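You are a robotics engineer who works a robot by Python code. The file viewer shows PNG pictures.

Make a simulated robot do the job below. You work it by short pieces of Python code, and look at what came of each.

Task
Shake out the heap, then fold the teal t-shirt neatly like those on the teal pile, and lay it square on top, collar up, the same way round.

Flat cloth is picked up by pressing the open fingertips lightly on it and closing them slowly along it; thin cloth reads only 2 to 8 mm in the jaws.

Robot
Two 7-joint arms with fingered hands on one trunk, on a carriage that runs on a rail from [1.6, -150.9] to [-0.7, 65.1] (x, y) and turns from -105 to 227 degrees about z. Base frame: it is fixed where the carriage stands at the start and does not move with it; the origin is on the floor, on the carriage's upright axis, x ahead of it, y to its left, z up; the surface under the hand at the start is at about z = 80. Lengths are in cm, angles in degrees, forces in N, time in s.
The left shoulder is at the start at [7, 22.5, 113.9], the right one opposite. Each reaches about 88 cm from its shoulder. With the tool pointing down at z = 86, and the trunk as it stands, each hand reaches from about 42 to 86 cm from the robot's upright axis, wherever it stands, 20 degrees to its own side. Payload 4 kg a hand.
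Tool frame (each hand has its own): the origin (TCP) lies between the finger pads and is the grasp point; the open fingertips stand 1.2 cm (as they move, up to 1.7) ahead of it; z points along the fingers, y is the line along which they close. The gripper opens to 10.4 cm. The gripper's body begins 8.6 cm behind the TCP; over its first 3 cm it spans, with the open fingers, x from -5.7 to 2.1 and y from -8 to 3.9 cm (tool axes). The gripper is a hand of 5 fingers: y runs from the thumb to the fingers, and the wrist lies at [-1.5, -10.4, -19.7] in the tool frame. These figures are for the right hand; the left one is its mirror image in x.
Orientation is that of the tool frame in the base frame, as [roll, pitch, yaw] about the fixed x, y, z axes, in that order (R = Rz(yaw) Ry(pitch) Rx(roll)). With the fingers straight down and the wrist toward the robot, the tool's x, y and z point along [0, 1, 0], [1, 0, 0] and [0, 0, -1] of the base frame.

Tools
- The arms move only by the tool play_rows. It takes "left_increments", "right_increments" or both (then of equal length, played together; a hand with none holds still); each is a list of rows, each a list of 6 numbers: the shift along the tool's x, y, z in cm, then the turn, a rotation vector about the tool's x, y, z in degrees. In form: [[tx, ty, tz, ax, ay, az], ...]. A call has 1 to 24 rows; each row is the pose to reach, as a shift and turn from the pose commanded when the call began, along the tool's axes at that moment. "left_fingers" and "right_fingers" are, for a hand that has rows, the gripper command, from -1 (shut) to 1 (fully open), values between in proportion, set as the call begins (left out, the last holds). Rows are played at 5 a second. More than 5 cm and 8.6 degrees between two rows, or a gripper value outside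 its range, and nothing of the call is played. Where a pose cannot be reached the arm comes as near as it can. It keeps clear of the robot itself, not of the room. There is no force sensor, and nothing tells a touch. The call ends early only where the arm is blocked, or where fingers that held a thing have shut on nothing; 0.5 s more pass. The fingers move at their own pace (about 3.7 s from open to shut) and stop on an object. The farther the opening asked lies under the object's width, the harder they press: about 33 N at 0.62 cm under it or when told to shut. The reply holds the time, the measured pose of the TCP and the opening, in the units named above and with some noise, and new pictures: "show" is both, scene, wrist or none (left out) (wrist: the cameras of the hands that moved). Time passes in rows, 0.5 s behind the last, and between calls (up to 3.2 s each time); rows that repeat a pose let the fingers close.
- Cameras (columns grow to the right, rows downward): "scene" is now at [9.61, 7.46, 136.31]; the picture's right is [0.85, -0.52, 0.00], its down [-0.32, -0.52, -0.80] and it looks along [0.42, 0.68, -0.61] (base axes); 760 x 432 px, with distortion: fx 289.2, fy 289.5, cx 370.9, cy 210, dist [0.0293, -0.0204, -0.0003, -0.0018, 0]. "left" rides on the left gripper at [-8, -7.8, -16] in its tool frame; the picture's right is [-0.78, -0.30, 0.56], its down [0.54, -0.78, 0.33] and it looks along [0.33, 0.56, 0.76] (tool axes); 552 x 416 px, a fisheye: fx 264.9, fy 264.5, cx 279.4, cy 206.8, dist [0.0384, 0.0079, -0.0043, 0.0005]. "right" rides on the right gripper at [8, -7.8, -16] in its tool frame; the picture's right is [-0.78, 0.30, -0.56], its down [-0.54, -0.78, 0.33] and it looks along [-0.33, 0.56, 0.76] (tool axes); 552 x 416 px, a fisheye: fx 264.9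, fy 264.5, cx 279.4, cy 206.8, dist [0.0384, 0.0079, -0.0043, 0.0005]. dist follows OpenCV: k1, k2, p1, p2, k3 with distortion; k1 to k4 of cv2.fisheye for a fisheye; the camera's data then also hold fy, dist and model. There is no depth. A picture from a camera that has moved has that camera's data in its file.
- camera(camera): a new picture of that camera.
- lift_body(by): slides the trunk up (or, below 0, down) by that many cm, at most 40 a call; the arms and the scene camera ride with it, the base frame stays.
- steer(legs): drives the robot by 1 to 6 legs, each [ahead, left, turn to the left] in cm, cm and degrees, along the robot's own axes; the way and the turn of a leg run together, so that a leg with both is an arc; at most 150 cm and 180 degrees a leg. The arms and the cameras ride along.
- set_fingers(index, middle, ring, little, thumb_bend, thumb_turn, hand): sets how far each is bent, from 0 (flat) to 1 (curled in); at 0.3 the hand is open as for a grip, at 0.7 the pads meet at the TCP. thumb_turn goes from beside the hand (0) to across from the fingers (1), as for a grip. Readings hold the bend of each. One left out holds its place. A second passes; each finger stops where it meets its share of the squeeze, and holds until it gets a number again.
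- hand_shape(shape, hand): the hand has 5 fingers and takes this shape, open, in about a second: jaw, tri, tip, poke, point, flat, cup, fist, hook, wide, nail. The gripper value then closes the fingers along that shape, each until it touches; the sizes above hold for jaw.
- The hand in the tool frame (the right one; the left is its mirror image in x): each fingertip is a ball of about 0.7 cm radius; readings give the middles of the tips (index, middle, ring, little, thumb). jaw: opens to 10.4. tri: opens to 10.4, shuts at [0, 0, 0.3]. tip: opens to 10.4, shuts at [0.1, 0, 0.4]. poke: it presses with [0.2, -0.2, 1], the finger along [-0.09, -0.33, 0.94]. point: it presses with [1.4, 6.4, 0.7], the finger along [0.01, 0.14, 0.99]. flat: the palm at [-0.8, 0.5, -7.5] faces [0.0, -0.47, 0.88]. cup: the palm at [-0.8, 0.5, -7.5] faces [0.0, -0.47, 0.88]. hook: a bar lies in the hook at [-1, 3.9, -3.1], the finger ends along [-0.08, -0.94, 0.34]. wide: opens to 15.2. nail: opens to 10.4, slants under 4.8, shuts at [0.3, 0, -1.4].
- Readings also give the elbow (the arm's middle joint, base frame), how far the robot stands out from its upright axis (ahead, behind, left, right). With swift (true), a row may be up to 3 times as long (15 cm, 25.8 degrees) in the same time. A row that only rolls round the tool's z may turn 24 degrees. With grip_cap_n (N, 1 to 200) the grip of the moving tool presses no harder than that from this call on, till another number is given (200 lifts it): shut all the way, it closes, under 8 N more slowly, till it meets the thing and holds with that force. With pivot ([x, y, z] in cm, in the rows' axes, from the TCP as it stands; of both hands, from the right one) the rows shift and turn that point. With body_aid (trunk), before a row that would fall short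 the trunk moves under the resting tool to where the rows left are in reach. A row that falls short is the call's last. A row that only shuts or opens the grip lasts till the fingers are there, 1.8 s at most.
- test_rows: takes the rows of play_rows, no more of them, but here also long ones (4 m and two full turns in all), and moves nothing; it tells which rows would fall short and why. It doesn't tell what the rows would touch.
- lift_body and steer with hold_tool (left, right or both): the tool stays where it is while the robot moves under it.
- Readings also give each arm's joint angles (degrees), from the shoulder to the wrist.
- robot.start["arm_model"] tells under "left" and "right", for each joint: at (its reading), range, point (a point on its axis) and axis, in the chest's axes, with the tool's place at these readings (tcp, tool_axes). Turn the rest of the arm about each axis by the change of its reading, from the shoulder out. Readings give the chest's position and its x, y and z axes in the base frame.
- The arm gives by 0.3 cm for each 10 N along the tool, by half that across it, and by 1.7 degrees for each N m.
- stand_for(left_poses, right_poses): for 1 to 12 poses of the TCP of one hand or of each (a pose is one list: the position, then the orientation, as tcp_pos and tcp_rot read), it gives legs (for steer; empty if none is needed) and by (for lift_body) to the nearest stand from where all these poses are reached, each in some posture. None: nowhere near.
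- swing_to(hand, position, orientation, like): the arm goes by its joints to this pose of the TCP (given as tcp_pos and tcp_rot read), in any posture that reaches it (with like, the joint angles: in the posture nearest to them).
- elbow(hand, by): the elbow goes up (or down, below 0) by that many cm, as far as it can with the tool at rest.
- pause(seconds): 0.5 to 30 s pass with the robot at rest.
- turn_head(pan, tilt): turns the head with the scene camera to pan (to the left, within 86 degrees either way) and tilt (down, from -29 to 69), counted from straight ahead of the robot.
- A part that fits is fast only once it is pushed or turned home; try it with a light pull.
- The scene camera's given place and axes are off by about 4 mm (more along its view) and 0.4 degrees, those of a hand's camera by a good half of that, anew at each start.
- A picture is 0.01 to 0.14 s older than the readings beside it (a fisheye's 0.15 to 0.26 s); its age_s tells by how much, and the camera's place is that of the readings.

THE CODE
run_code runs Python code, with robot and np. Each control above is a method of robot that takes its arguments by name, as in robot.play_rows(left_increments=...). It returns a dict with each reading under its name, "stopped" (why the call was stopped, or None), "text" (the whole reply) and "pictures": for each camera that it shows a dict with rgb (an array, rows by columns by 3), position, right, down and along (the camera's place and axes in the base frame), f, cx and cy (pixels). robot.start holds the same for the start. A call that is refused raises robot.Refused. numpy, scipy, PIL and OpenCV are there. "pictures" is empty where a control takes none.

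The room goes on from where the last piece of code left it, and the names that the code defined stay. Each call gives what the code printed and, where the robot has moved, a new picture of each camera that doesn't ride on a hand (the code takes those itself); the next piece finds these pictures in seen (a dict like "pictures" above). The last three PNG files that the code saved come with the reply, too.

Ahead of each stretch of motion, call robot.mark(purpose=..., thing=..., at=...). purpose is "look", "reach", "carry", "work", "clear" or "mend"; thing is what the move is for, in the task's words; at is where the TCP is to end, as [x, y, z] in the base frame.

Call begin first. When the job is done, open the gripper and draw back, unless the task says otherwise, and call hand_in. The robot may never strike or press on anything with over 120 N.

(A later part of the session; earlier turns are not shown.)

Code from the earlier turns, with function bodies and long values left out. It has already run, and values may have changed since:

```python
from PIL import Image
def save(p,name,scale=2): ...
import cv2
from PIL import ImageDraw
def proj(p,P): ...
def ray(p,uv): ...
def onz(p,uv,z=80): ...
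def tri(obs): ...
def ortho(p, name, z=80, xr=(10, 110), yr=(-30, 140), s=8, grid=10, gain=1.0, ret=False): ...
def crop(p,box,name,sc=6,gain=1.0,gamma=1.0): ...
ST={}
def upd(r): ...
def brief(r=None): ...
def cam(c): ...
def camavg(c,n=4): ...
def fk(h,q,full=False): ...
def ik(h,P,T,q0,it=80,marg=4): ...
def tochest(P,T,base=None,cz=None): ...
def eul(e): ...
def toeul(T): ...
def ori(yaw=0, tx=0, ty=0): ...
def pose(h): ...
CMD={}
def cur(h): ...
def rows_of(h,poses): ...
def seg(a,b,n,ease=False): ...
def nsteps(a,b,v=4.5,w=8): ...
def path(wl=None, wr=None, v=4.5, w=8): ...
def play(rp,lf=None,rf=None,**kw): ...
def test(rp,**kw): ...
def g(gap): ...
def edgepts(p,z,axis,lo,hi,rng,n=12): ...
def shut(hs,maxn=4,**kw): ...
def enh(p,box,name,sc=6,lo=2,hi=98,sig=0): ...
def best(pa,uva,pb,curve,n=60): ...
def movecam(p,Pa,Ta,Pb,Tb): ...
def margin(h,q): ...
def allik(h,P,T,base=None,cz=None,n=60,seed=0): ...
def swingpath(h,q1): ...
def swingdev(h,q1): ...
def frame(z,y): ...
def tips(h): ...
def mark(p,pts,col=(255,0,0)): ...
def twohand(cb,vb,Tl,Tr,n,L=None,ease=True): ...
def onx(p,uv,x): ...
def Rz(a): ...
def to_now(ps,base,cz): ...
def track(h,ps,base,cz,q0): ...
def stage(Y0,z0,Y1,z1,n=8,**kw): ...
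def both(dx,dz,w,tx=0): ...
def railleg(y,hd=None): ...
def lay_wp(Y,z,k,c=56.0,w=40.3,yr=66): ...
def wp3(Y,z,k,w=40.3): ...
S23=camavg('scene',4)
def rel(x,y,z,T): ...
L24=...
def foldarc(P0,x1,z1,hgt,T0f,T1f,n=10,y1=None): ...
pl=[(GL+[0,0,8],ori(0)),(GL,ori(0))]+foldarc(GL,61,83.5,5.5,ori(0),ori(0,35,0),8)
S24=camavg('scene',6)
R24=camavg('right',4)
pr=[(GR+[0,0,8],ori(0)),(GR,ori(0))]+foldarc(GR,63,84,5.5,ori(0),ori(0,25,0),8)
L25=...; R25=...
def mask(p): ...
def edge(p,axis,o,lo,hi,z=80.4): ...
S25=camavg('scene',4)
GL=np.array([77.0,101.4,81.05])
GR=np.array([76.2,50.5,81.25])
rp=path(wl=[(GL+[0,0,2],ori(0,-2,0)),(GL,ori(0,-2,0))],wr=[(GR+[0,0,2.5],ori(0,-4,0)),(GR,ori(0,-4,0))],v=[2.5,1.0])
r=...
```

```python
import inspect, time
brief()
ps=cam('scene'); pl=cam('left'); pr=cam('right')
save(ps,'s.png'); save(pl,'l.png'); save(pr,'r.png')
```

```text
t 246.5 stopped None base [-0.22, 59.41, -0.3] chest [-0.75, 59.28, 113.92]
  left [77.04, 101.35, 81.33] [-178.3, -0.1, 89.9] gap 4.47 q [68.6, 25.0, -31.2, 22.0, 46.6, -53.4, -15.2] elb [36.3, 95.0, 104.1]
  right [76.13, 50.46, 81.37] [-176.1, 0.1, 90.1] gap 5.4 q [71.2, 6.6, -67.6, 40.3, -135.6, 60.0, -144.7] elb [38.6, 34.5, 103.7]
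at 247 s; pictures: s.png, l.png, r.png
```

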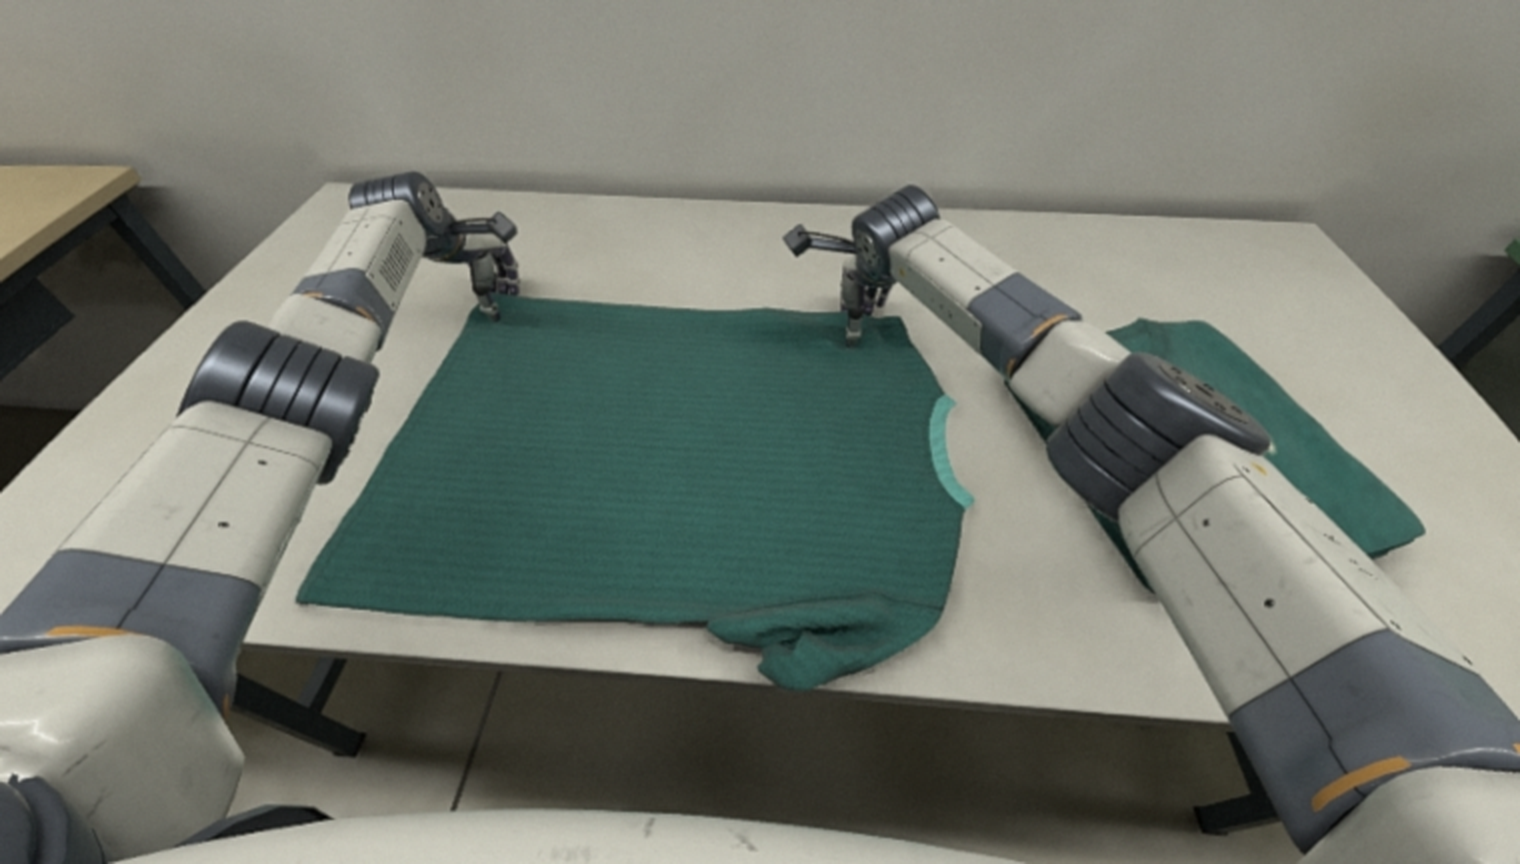

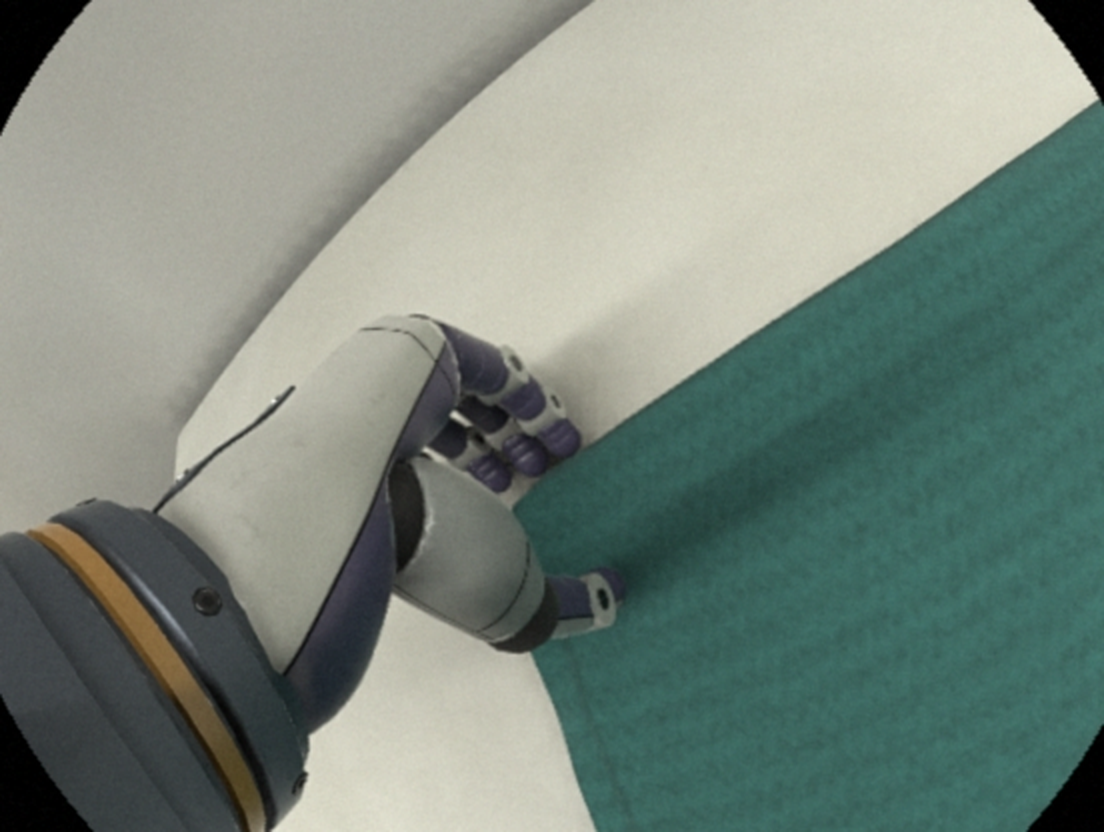

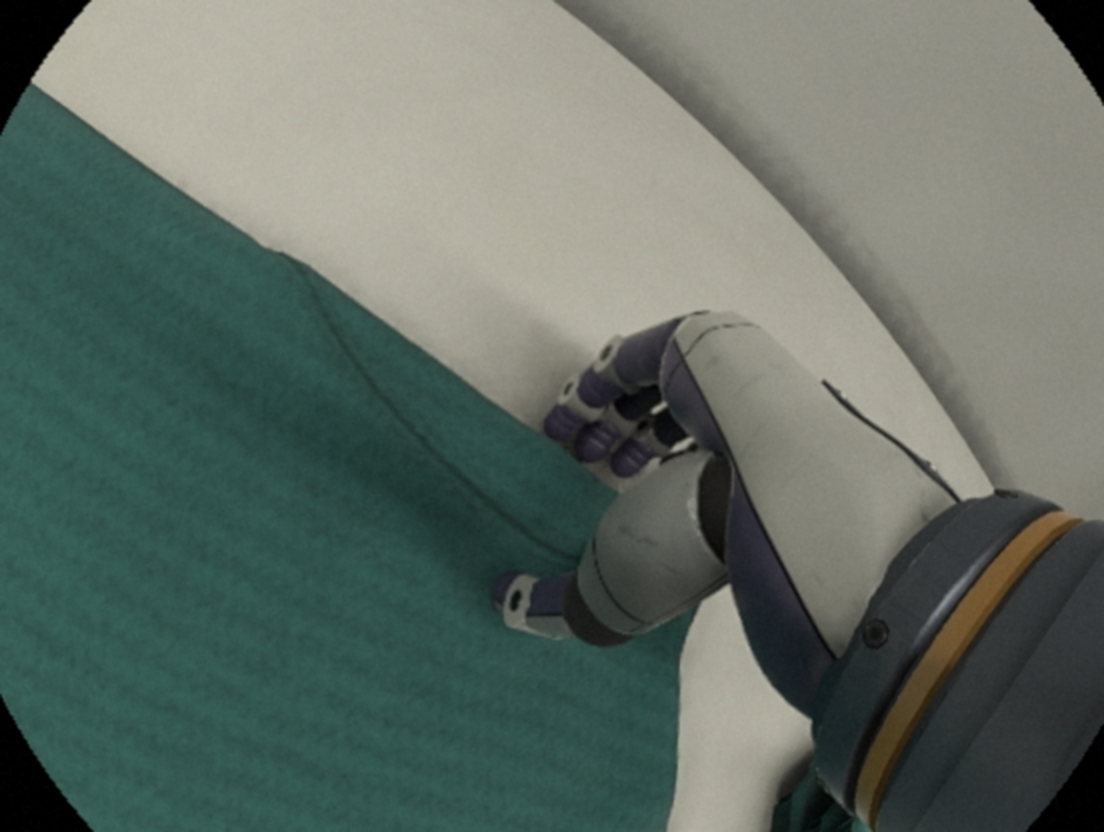

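```python
robot.mark(purpose='reach',thing='far side edge of the teal t-shirt',at=[74.6,101.3,81.1])
(Pl,Tl),(Pr,Tr)=cur('left'),cur('right'); print(Pl,Pr)
rp={'left':[], 'right':[]}
for i in range(1,12):
    rp['left'].append((Pl+np.array([-0.3*min(i,8),0,0.0]),Tl))
    rp['right'].append((Pr+np.array([-0.28*min(i,10),0,-0.02*min(i,8)]),Tr))
play(rp,lf=-1,rf=-1); brief()
for h in('left','right'): print(h,ST[h+'_fingertips'],ST[h+'_bend'])
ps=cam('scene'); pl=cam('left'); pr=cam('right')
save(ps,'s.png'); save(pl,'l.png'); save(pr,'r.png')
```

```text
[ 77.   101.4   81.05] [76.2  50.5  81.25]
t 249.3 stopped None base [-0.22, 59.41, -0.3] chest [-0.82, 59.26, 113.91]
  left [74.59, 101.36, 81.41] [-178.2, -0.1, 89.9] gap 0.0 q [60.1, 31.0, -30.8, 40.1, 45.7, -59.0, -7.2] elb [33.2, 98.2, 100.6]
  right [73.39, 50.48, 81.48] [-176.2, -0.1, 90.1] gap 0.0 q [68.9, 12.3, -68.8, 53.6, -137.5, 64.3, -138.2] elb [37.8, 31.1, 102.5]
left [[-0.71, 0.65, 0.53], [1.02, 0.51, 0.5], [2.84, 0.02, -0.05], [4.24, 0.18, -1.19], [-0.14, -0.88, 0.39]] [0.67, 0.7, 0.72, 0.72, 0.7, 1.0]
right [[0.79, 0.54, 0.48], [-1.2, 0.48, 0.54], [-2.76, 0.04, -0.01], [-4.33, 0.25, -1.2], [0.04, -1.13, 0.41]] [0.66, 0.7, 0.72, 0.72, 0.7, 1.0]
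at 250 s; pictures: scene, s.png, l.png, r.png
```

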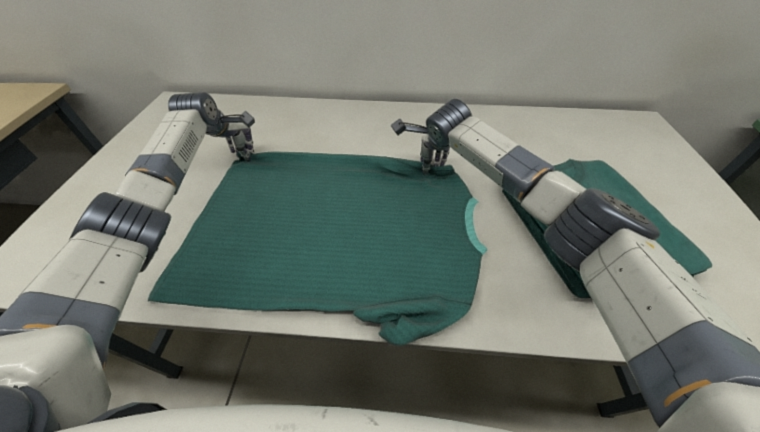

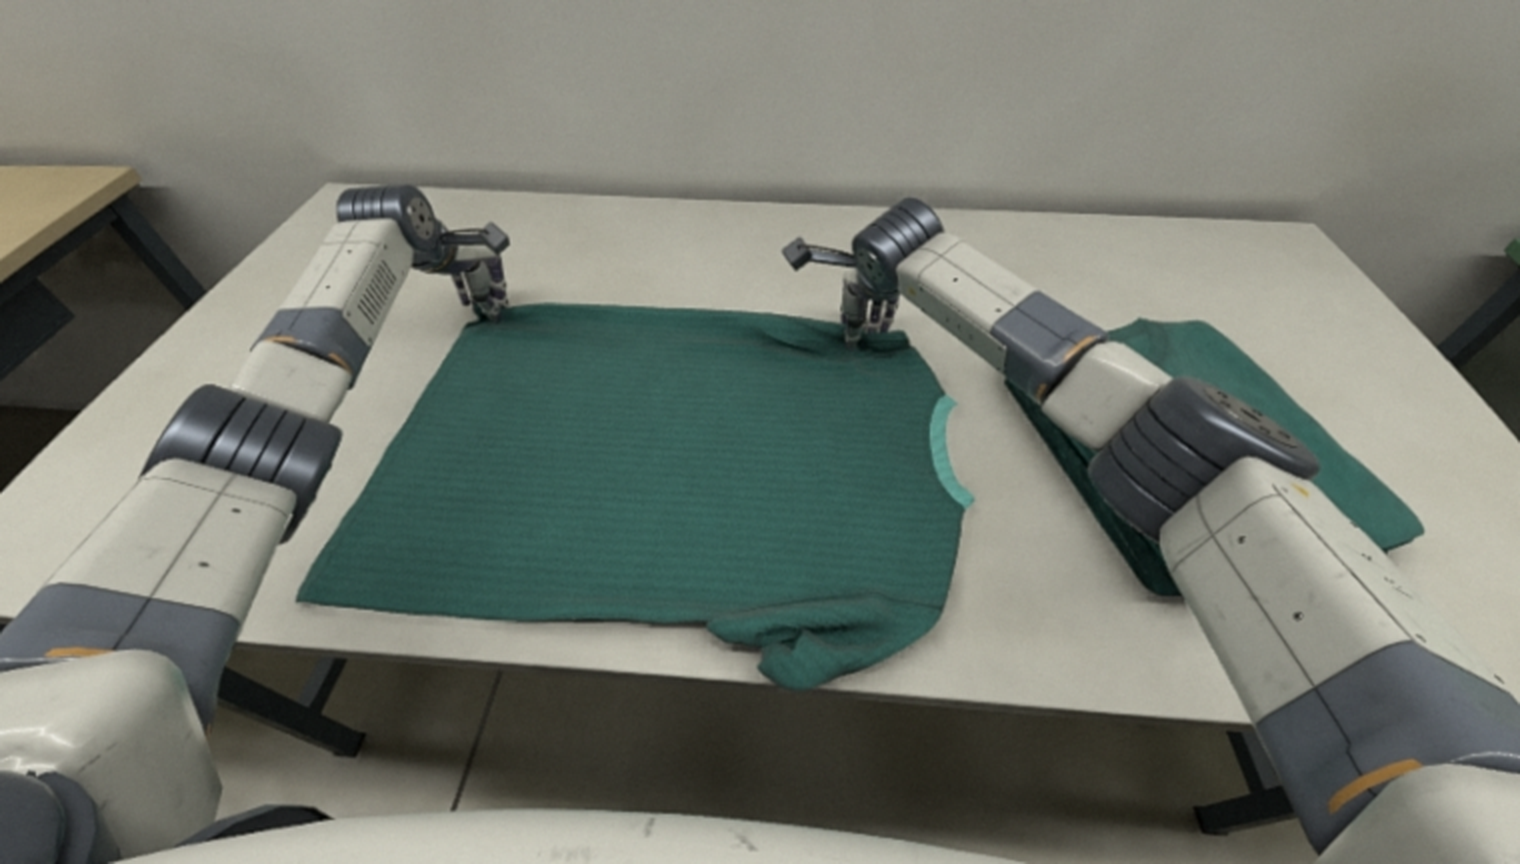

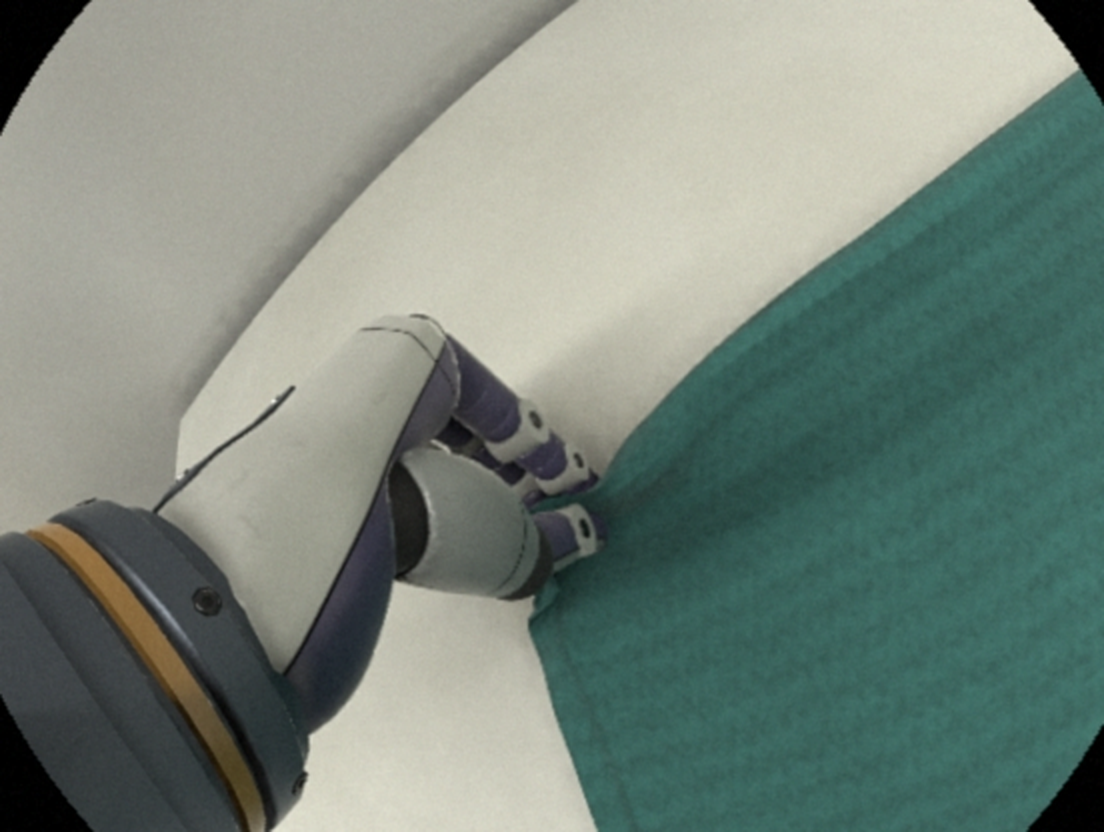

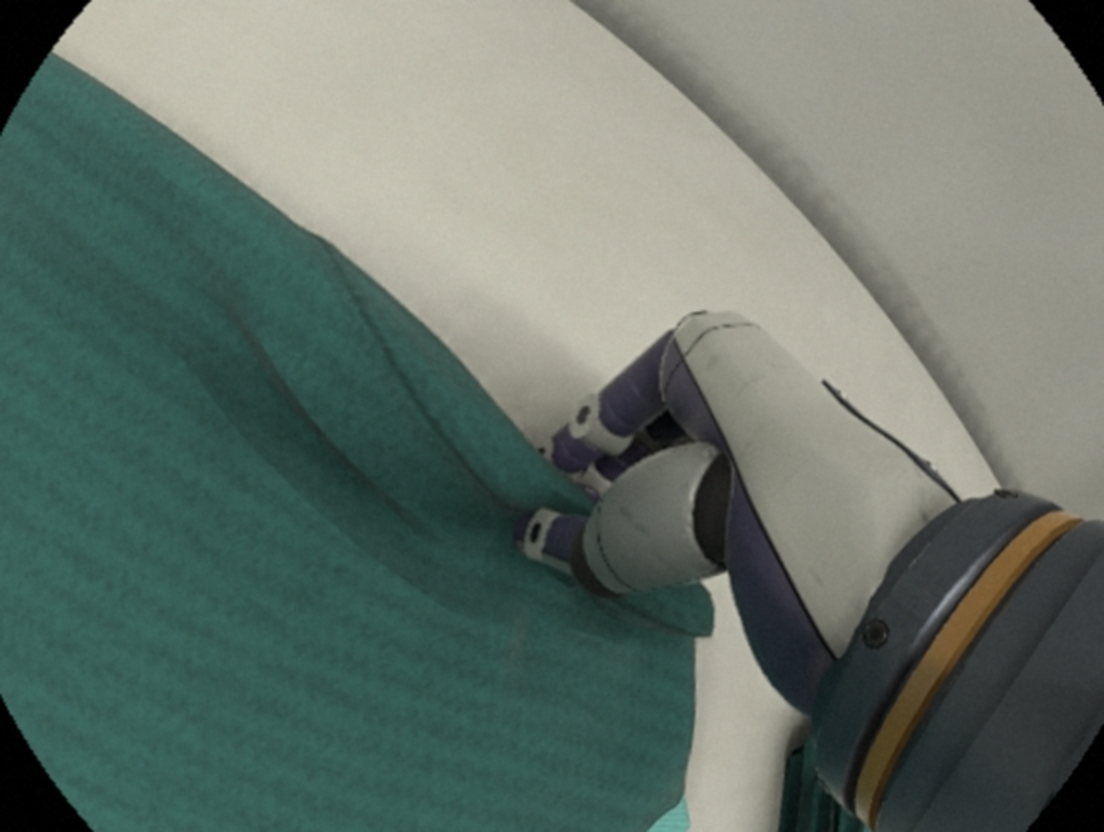

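```python
robot.mark(purpose='work',thing='fold far side of the teal t-shirt',at=[62,101.3,83.5])
(Pl,Tl),(Pr,Tr)=cur('left'),cur('right')
wl=[(np.array([73.0,101.5,84.0]),ori(0,4,0)),(np.array([69.5,101.6,87.5]),ori(0,14,0)),(np.array([65.0,101.6,89.5]),ori(0,24,0))]
wr=[(np.array([71.6,50.4,84.2]),ori(0,2,0)),(np.array([68.0,50.3,88.0]),ori(0,11,0)),(np.array([63.0,50.3,90.5]),ori(0,20,0))]
rp=path(wl,wr,v=2.2,w=5)
r=test(rp)
if 'every row' in r['text']:
    play(rp); brief()
for h in('left','right'): print(h,ST[h+'_fingertips'],ST[h+'_bend'])
ps=cam('scene'); pl=cam('left'); pr=cam('right')
save(ps,'s.png'); save(pl,'l.png'); save(pr,'r.png')
```

```text
every row is in reach
left fingertips at the last pose, as now bent (base frame): [[65.7, 100.9, 89.2], [65.6, 102.7, 89.1], [65.0, 104.3, 89.4], [64.7, 105.7, 90.6], [64.3, 101.4, 88.7]]
right fingertips at the last pose, as now bent (base frame): [[63.7, 50.9, 90.2], [63.5, 49.2, 90.1], [63.0, 47.5, 90.4], [62.8, 45.9, 91.6], [62.2, 50.3, 89.7]]
t 251.9 stopped None base [-0.22, 59.41, -0.3] chest [-0.62, 59.31, 113.82]
  left [65.01, 101.58, 89.42] [156.0, -0.1, 89.8] gap 0.0 q [24.3, 54.7, -15.4, 95.5, 41.0, -45.5, 19.3] elb [16.7, 109.1, 96.3]
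  right [62.98, 50.26, 90.43] [159.9, 0.1, 89.8] gap 0.0 q [62.6, 32.0, -70.7, 106.3, -164.3, 77.8, -110.4] elb [32.9, 20.1, 100.7]
left [[-0.71, 0.65, 0.53], [1.09, 0.26, 0.5], [2.84, 0.02, -0.05], [4.24, 0.18, -1.19], [-0.25, -0.85, 0.47]] [0.67, 0.71, 0.72, 0.72, 0.71, 1.0]
right [[0.75, 0.64, 0.46], [-1.06, 0.41, 0.56], [-2.76, 0.04, -0.01], [-4.33, 0.25, -1.2], [0.14, -0.85, 0.44]] [0.65, 0.7, 0.72, 0.72, 0.71, 1.0]
at 252 s; pictures: scene, s.png, l.png, r.png
```

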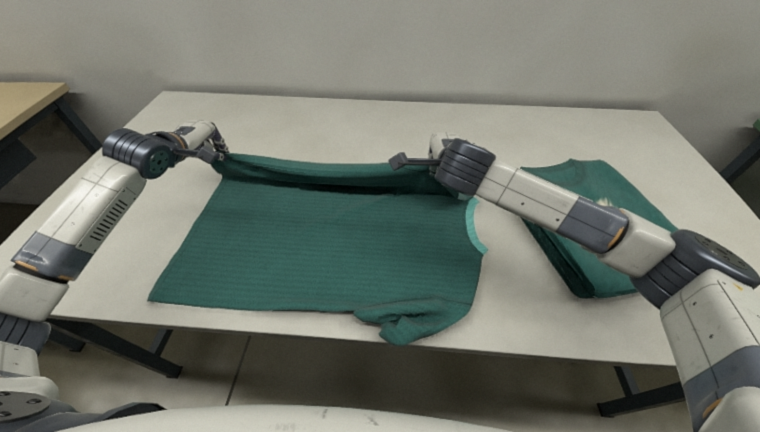

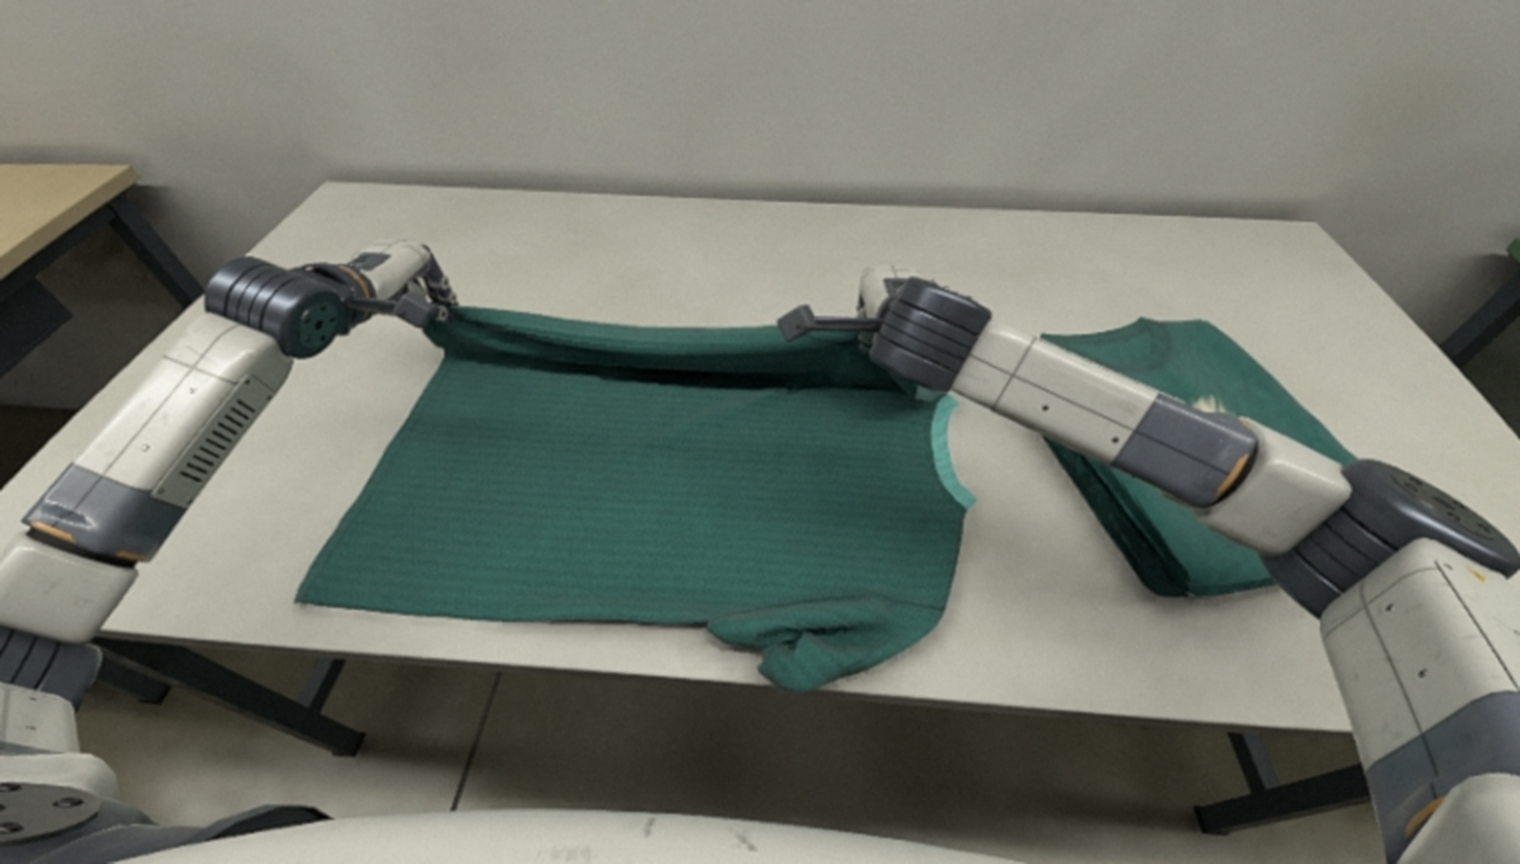

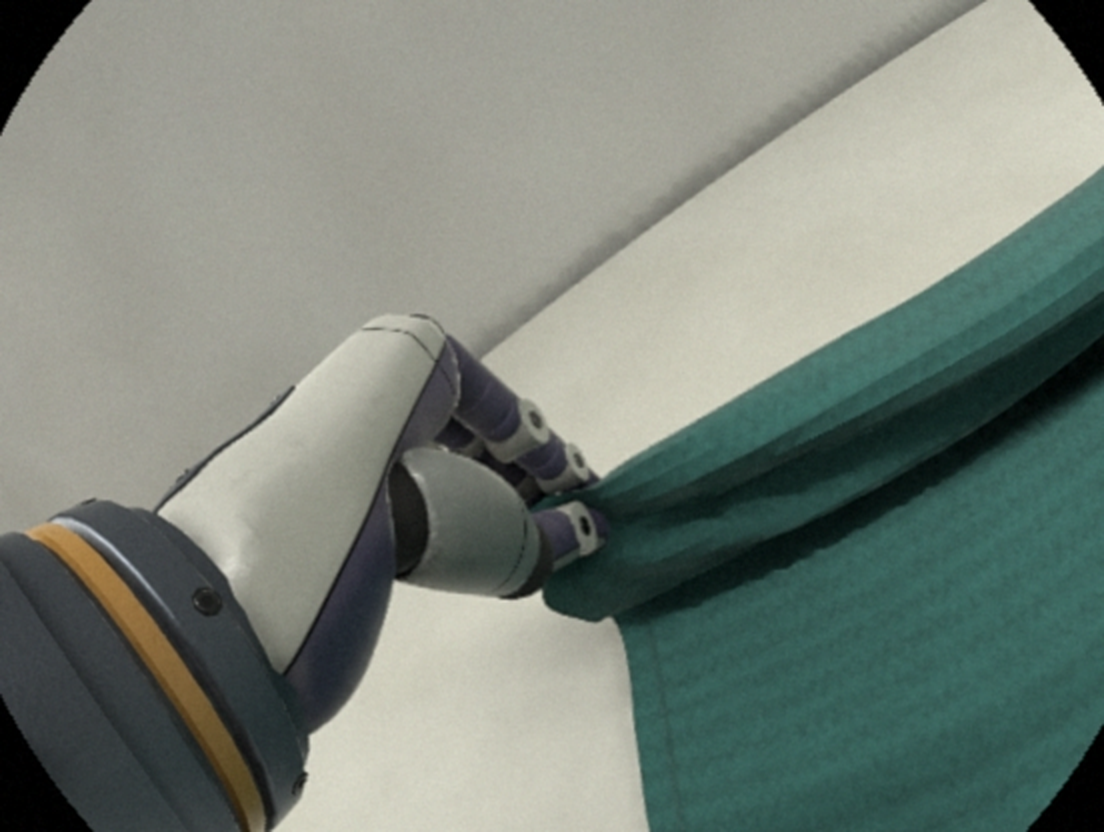

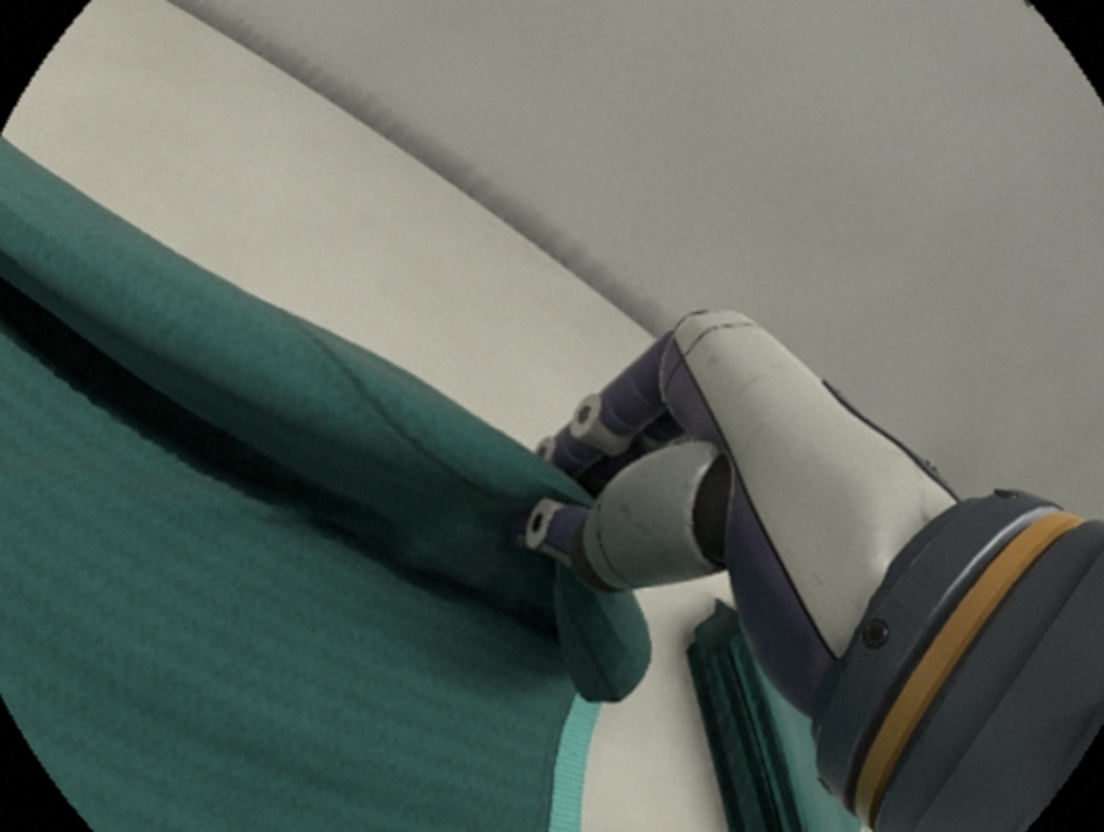

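```python
ps=camavg('scene',8); pr=camavg('right',6); pl=camavg('left',6)
def orthoenh(p,name,z=80.5,xr=(25,85),yr=(30,110),s=12,lo=2,hi=98,bl=0.25):
    im=ortho(p,None,z,xr,yr,s,ret=True).astype(float)
    G=cv2.GaussianBlur(im[...,1],(0,0),s*bl); m=(im[...,1]-im[...,0]>20)
    a,b=np.percentile(G[m],[lo,hi]); o=np.clip((G-a)/(b-a),0,1)*255
    I=Image.fromarray(o.astype(np.uint8)).convert('RGB'); D=ImageDraw.Draw(I,'RGBA')
    for x in range(int(np.ceil(xr[0]/10)*10),int(xr[1])+1,10):
        D.line([(0,(xr[1]-x)*s),(I.width,(xr[1]-x)*s)],fill=(255,0,0,60)); D.text((2,(xr[1]-x)*s+1),f'x{x}',fill=(255,0,0,255))
    for y in range(int(np.ceil(yr[0]/10)*10),int(yr[1])+1,10):
        D.line([((yr[1]-y)*s,0),((yr[1]-y)*s,I.height)],fill=(0,0,255,60)); D.text(((yr[1]-y)*s+2,2),f'y{y}',fill=(0,0,255,255))
    I.save(name)
orthoenh(ps,'a.png',lo=25,hi=97); orthoenh(pr,'b.png',lo=25,hi=97); orthoenh(pl,'c.png',lo=25,hi=97)
```

```text
at 252 s; pictures: a.png, b.png, c.png
```

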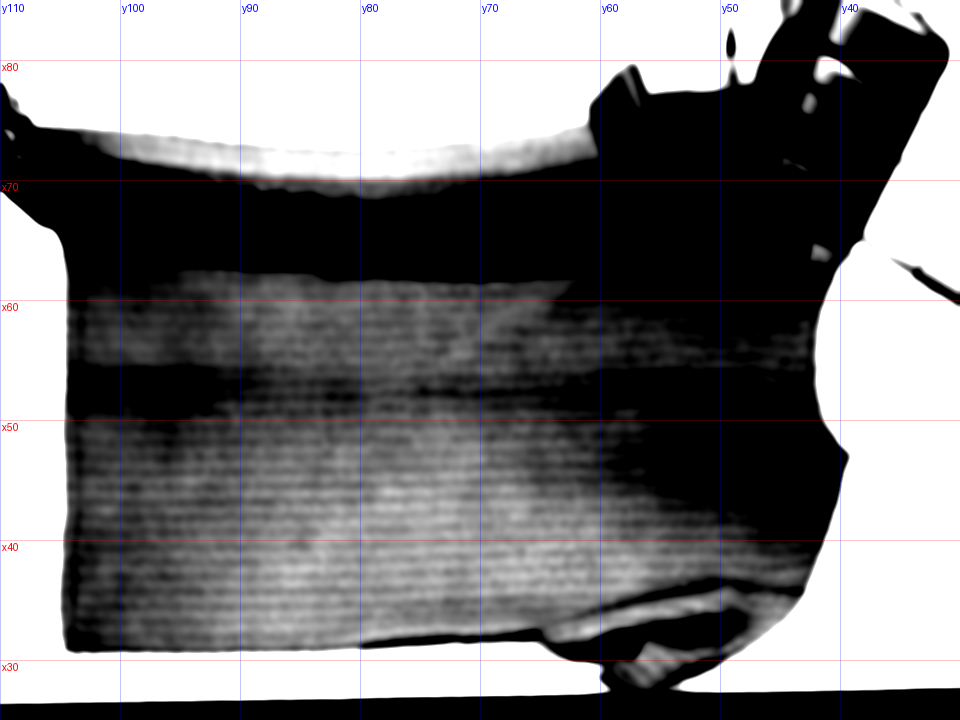

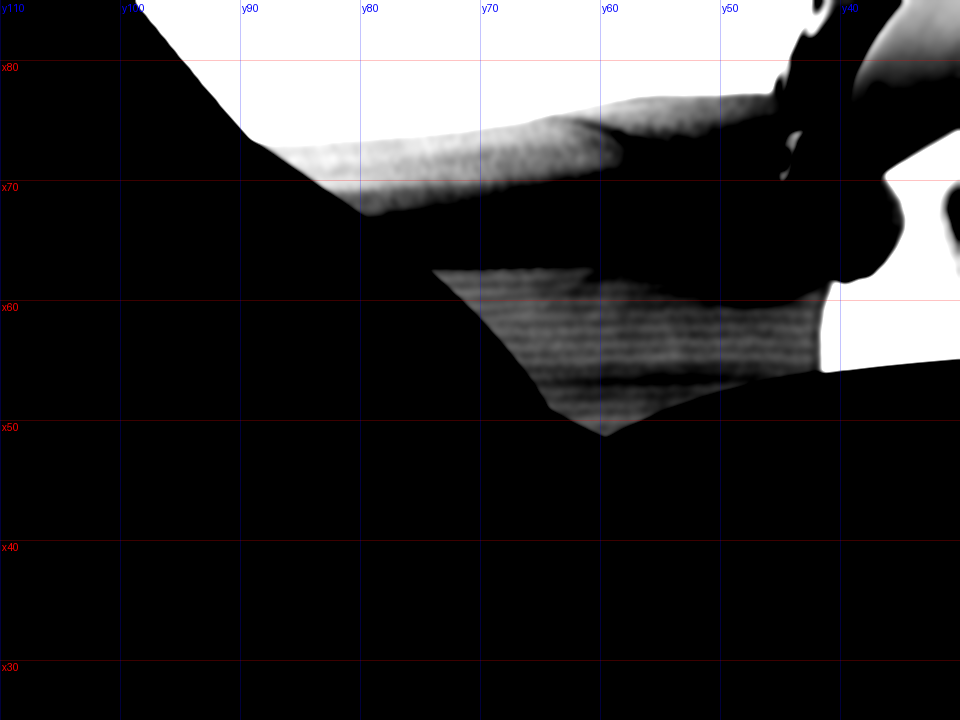

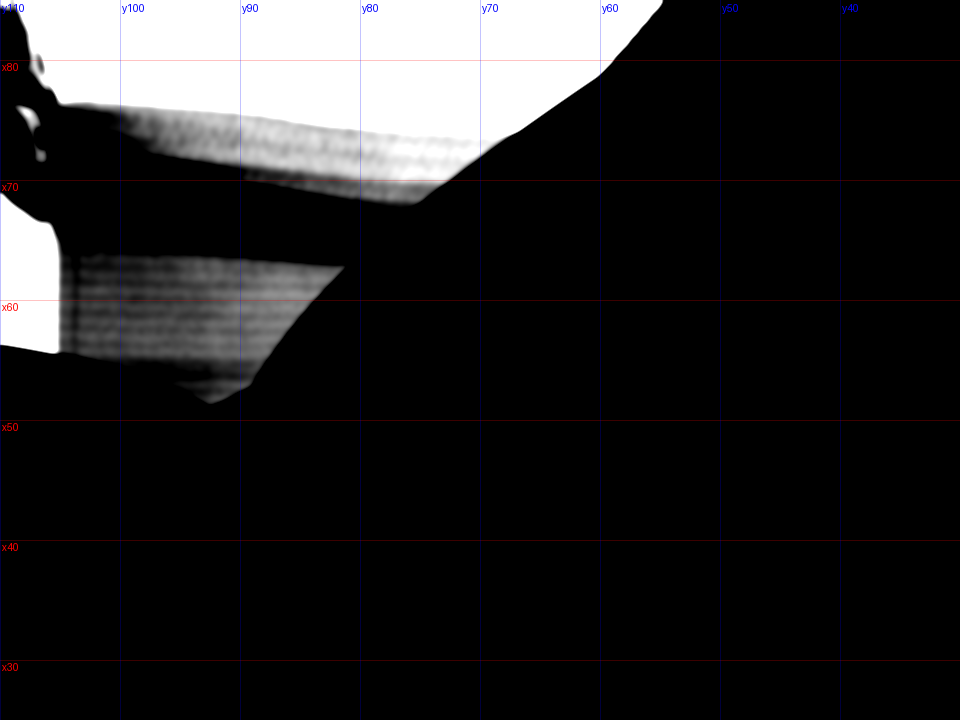

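```python
print(robot.start['arm_model']['right'] if 0 else [ (j['range']) for j in robot.start['arm_model']['right']['joints']] if 'joints' in robot.start['arm_model']['right'] else robot.start['arm_model']['right'])
for xr_,tx in [(58,20),(58,10),(54,10),(50,10),(50,0),(46,0)]:
    wl=[(np.array([63.3,101.6,86.5]),ori(0,30,0)),(np.array([63.0,101.6,83.3]),ori(0,35,0))]
    wr=[(np.array([xr_+1.5,50.3,88.5]),ori(0,(20+tx)/2,0)),(np.array([xr_,50.3,84.0]),ori(0,tx,0))]
    print(xr_,tx); r=test(path(wl,wr,v=2.5,w=5))
```

```text
{'at': [118.43, 4.19, -94.98, 80.69, -97.52, 83.19, -102.75], 'range': [[-66.0, 170.0], [-23.0, 147.0], [-147.0, 147.0], [2.0, 144.0], [-164.0, 164.0], [-115.0, 115.0], [-172.0, 172.0]], 'point': [[7.0, -15.5, 0.0], [7.0, -22.5, 0.0], [15.94, -23.25, 4.84], [37.03, -23.0, 16.06], [41.25, -13.55, 17.37], [46.6, 7.53, 18.15], [49.9, 7.53, 13.76]], 'axis': [[0.0, -1.0, 0.0], [0.476, 0.0, -0.8794], [0.8771, -0.0731, 0.4748], [-0.4687, 0.0866, 0.8791], [0.246, 0.9686, 0.0357], [-0.7798, 0.2197, -0.5863], [0.6008, -0.0007, -0.7994]], 'slides': [False, False, False, False, False, False, False], 'tcp': [57.02, 9.01, -1.59], 'tool_axes': [[-0.0005, 1.0, -0.0013], [1.0, 0.0005, -0.0013], [-0.0013, -0.0013, -1.0]]}
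58 20
every row is in reach
left fingertips at the last pose, as now bent (base frame): [[63.8, 100.9, 83.2], [63.5, 102.6, 83.0], [63.0, 104.3, 83.2], [62.5, 105.7, 84.3], [62.5, 101.3, 82.4]]
right fingertips at the last pose, as now bent (base frame): [[58.8, 50.9, 83.7], [58.6, 49.1, 83.5], [58.0, 47.5, 84.0], [57.8, 45.9, 85.1], [57.3, 50.3, 83.3]]
58 10
every row is in reach
left fingertips at the last pose, as now bent (base frame): [[63.8, 100.9, 83.2], [63.5, 102.6, 83.0], [63.0, 104.3, 83.2], [62.5, 105.7, 84.3], [62.5, 101.3, 82.4]]
right fingertips at the last pose, as now bent (base frame): [[58.8, 50.9, 83.6], [58.5, 49.1, 83.4], [58.0, 47.5, 84.0], [58.0, 45.9, 85.2], [57.2, 50.3, 83.4]]
54 10
every row is in reach
left fingertips at the last pose, as now bent (base frame): [[63.8, 100.9, 83.2], [63.5, 102.6, 83.0], [63.0, 104.3, 83.2], [62.5, 105.7, 84.3], [62.5, 101.3, 82.4]]
right fingertips at the last pose, as now bent (base frame): [[54.8, 50.9, 83.6], [54.5, 49.1, 83.4], [54.0, 47.5, 84.0], [54.0, 45.9, 85.2], [53.2, 50.3, 83.4]]
50 10
every row is in reach
left fingertips at the last pose, as now bent (base frame): [[63.8, 100.9, 83.2], [63.5, 102.6, 83.0], [63.0, 104.3, 83.2], [62.5, 105.7, 84.3], [62.5, 101.3, 82.4]]
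right fingertips at the last pose, as now bent (base frame): [[50.8, 50.9, 83.6], [50.5, 49.1, 83.4], [50.0, 47.5, 84.0], [50.0, 45.9, 85.2], [49.2, 50.3, 83.4]]
50 0
every row is in reach
left fingertips at the last pose, as now bent (base frame): [[63.8, 100.9, 83.2], [63.5, 102.6, 83.0], [63.0, 104.3, 83.2], [62.5, 105.7, 84.3], [62.5, 101.3, 82.4]]
right fingertips at the last pose, as now bent (base frame): [[50.7, 50.9, 83.5], [50.4, 49.1, 83.4], [50.0, 47.5, 84.0], [50.2, 45.9, 85.2], [49.1, 50.3, 83.6]]
46 0
every row is in reach
left fingertips at the last pose, as now bent (base frame): [[63.8, 100.9, 83.2], [63.5, 102.6, 83.0], [63.0, 104.3, 83.2], [62.5, 105.7, 84.3], [62.5, 101.3, 82.4]]
right fingertips at the last pose, as now bent (base frame): [[46.7, 50.9, 83.5], [46.4, 49.1, 83.4], [46.0, 47.5, 84.0], [46.2, 45.9, 85.2], [45.1, 50.3, 83.6]]
at 252 s; pictures: scene
```

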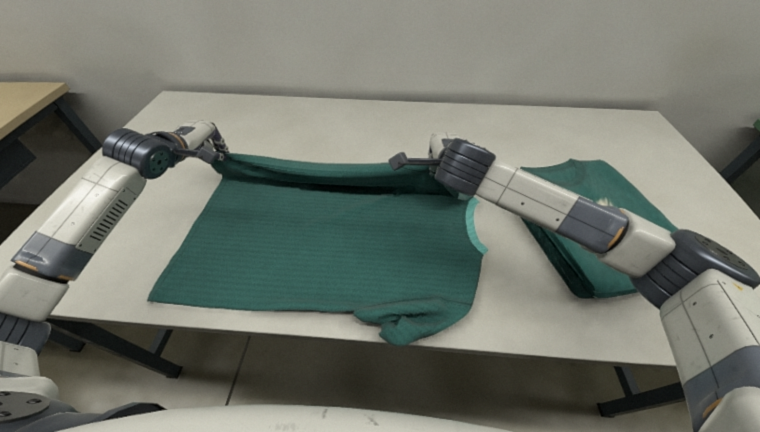

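```python
wl=[(np.array([63.3,101.6,86.5]),ori(0,30,0)),(np.array([63.0,101.6,83.5]),ori(0,35,0))]
wr=[(np.array([60.0,50.3,88.0]),ori(0,19,0)),(np.array([58.5,50.3,84.3]),ori(0,18,0))]
play(path(wl,wr,v=1.8,w=5)); brief()
for h in('left','right'): print(h,ST[h+'_fingertips'],ST[h+'_bend'])
ps=camavg('scene',3); pl=cam('left'); pr=cam('right')
crop(ps,(190,120,530,260),'s.png',4.5,gain=1.4); save(pl,'l.png'); save(pr,'r.png')
```

```text
t 254.3 stopped None base [-0.22, 59.41, -0.3] chest [-0.63, 59.28, 113.87]
  left [62.96, 101.58, 83.42] [145.2, -0.2, 89.9] gap 0.0 q [6.9, 49.0, -7.3, 96.5, 27.4, -25.8, 23.2] elb [11.4, 107.2, 91.8]
  right [58.52, 50.3, 84.26] [162.0, 0.2, 89.8] gap 0.0 q [74.9, 35.1, -97.4, 110.9, -163.8, 74.4, -88.5] elb [34.0, 18.6, 106.1]
left [[-0.71, 0.65, 0.53], [1.15, 0.25, 0.48], [2.84, 0.02, -0.05], [4.24, 0.18, -1.19], [-0.25, -0.83, 0.49]] [0.67, 0.71, 0.72, 0.72, 0.71, 1.0]
right [[0.75, 0.64, 0.46], [-1.06, 0.41, 0.56], [-2.76, 0.04, -0.01], [-4.33, 0.25, -1.2], [0.13, -1.03, 0.43]] [0.65, 0.7, 0.72, 0.72, 0.71, 1.0]
at 255 s; pictures: scene, s.png, l.png, r.png
```

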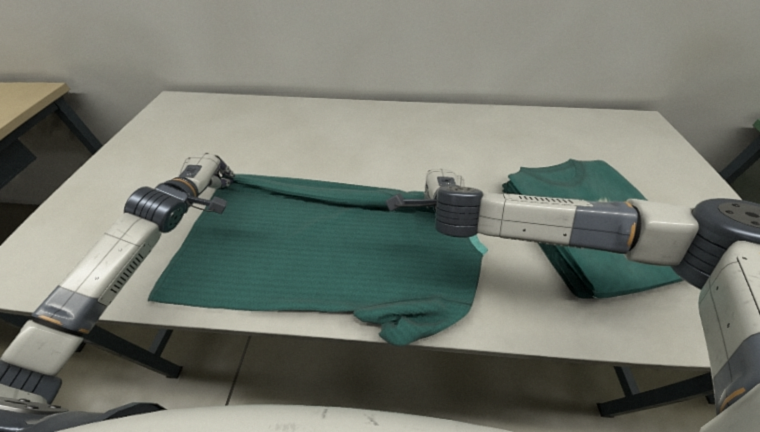

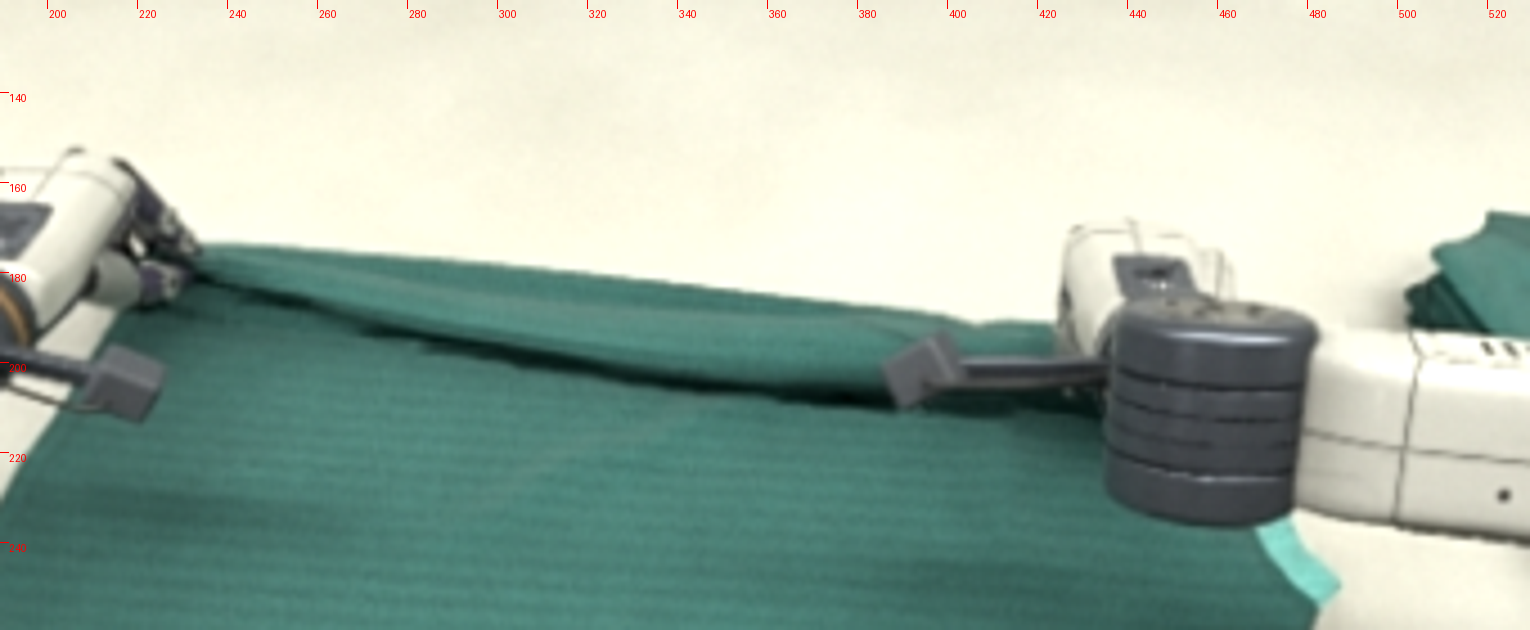

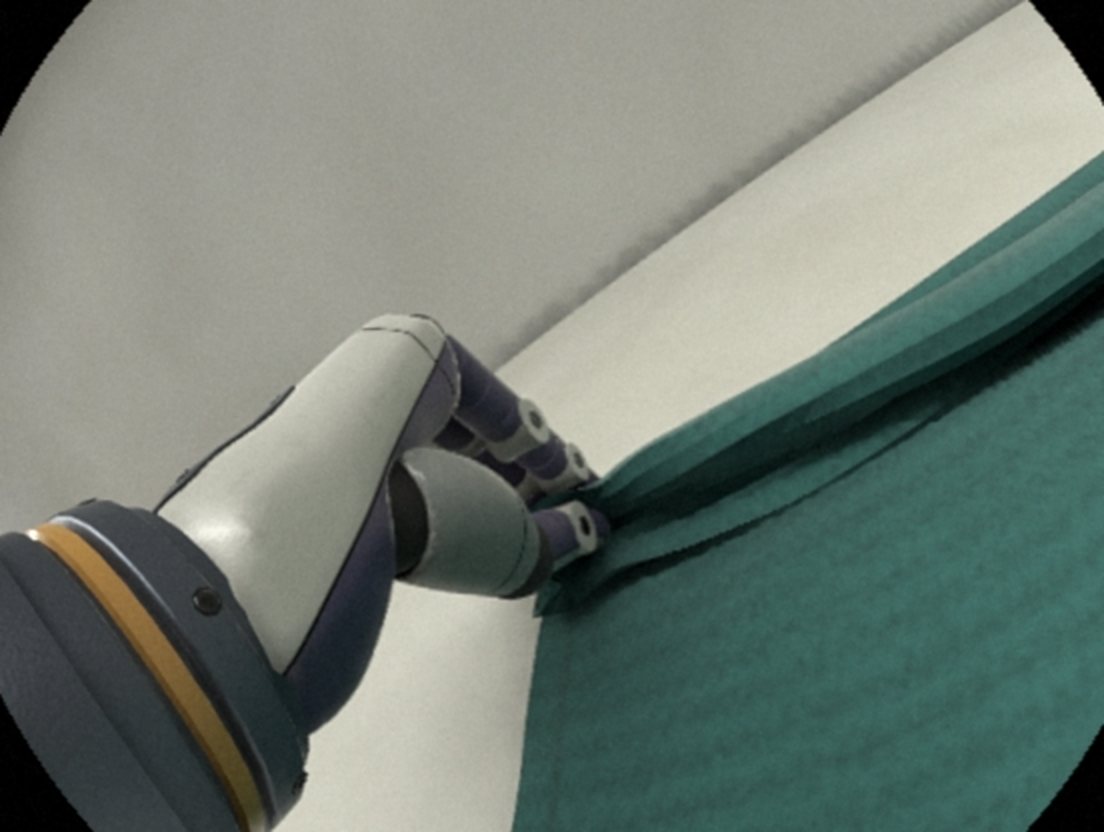

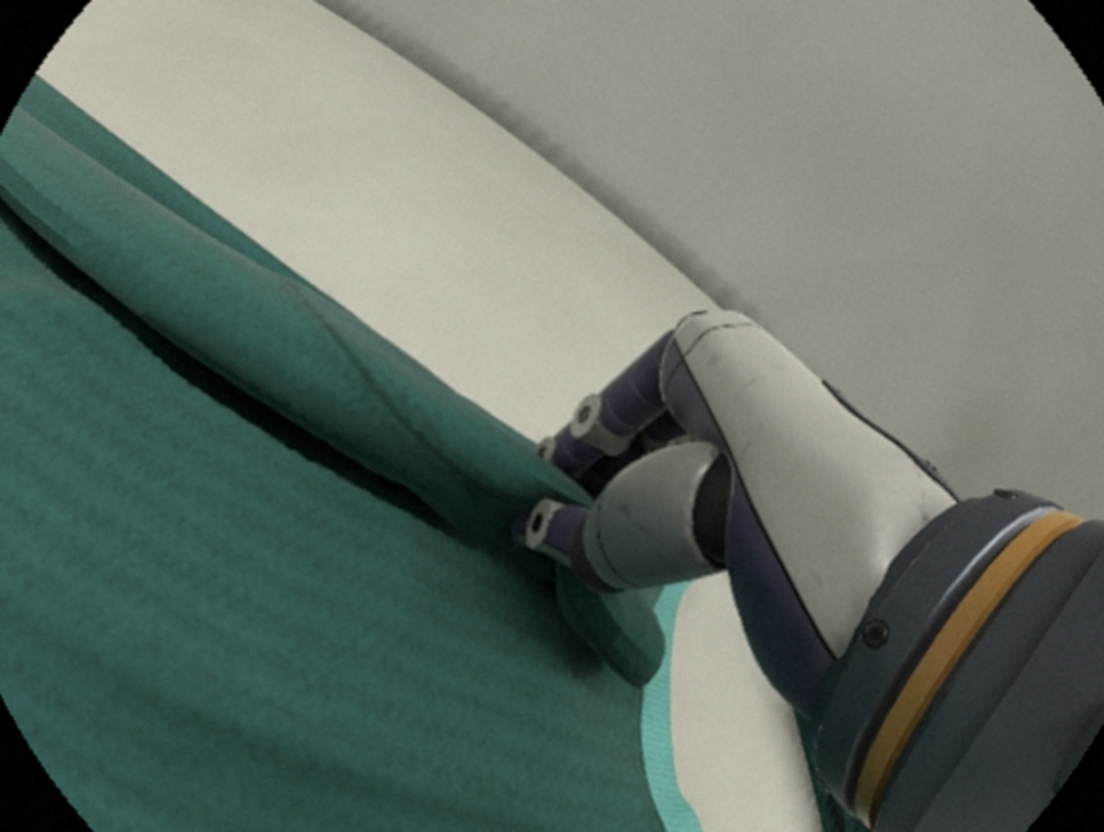

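```python
ps=camavg('scene',8); pr=camavg('right',6); pl=camavg('left',6)
ortho(ps,'a.png',z=81.5,xr=(25,80),yr=(30,110),s=14,gain=1.5)
ortho(pr,'b.png',z=81.5,xr=(40,80),yr=(30,100),s=16,gain=1.7)
enh(ps,(260,150,500,270),'c.png',6,lo=10,hi=99)
```

```text
at 255 s; pictures: a.png, b.png, c.png
```

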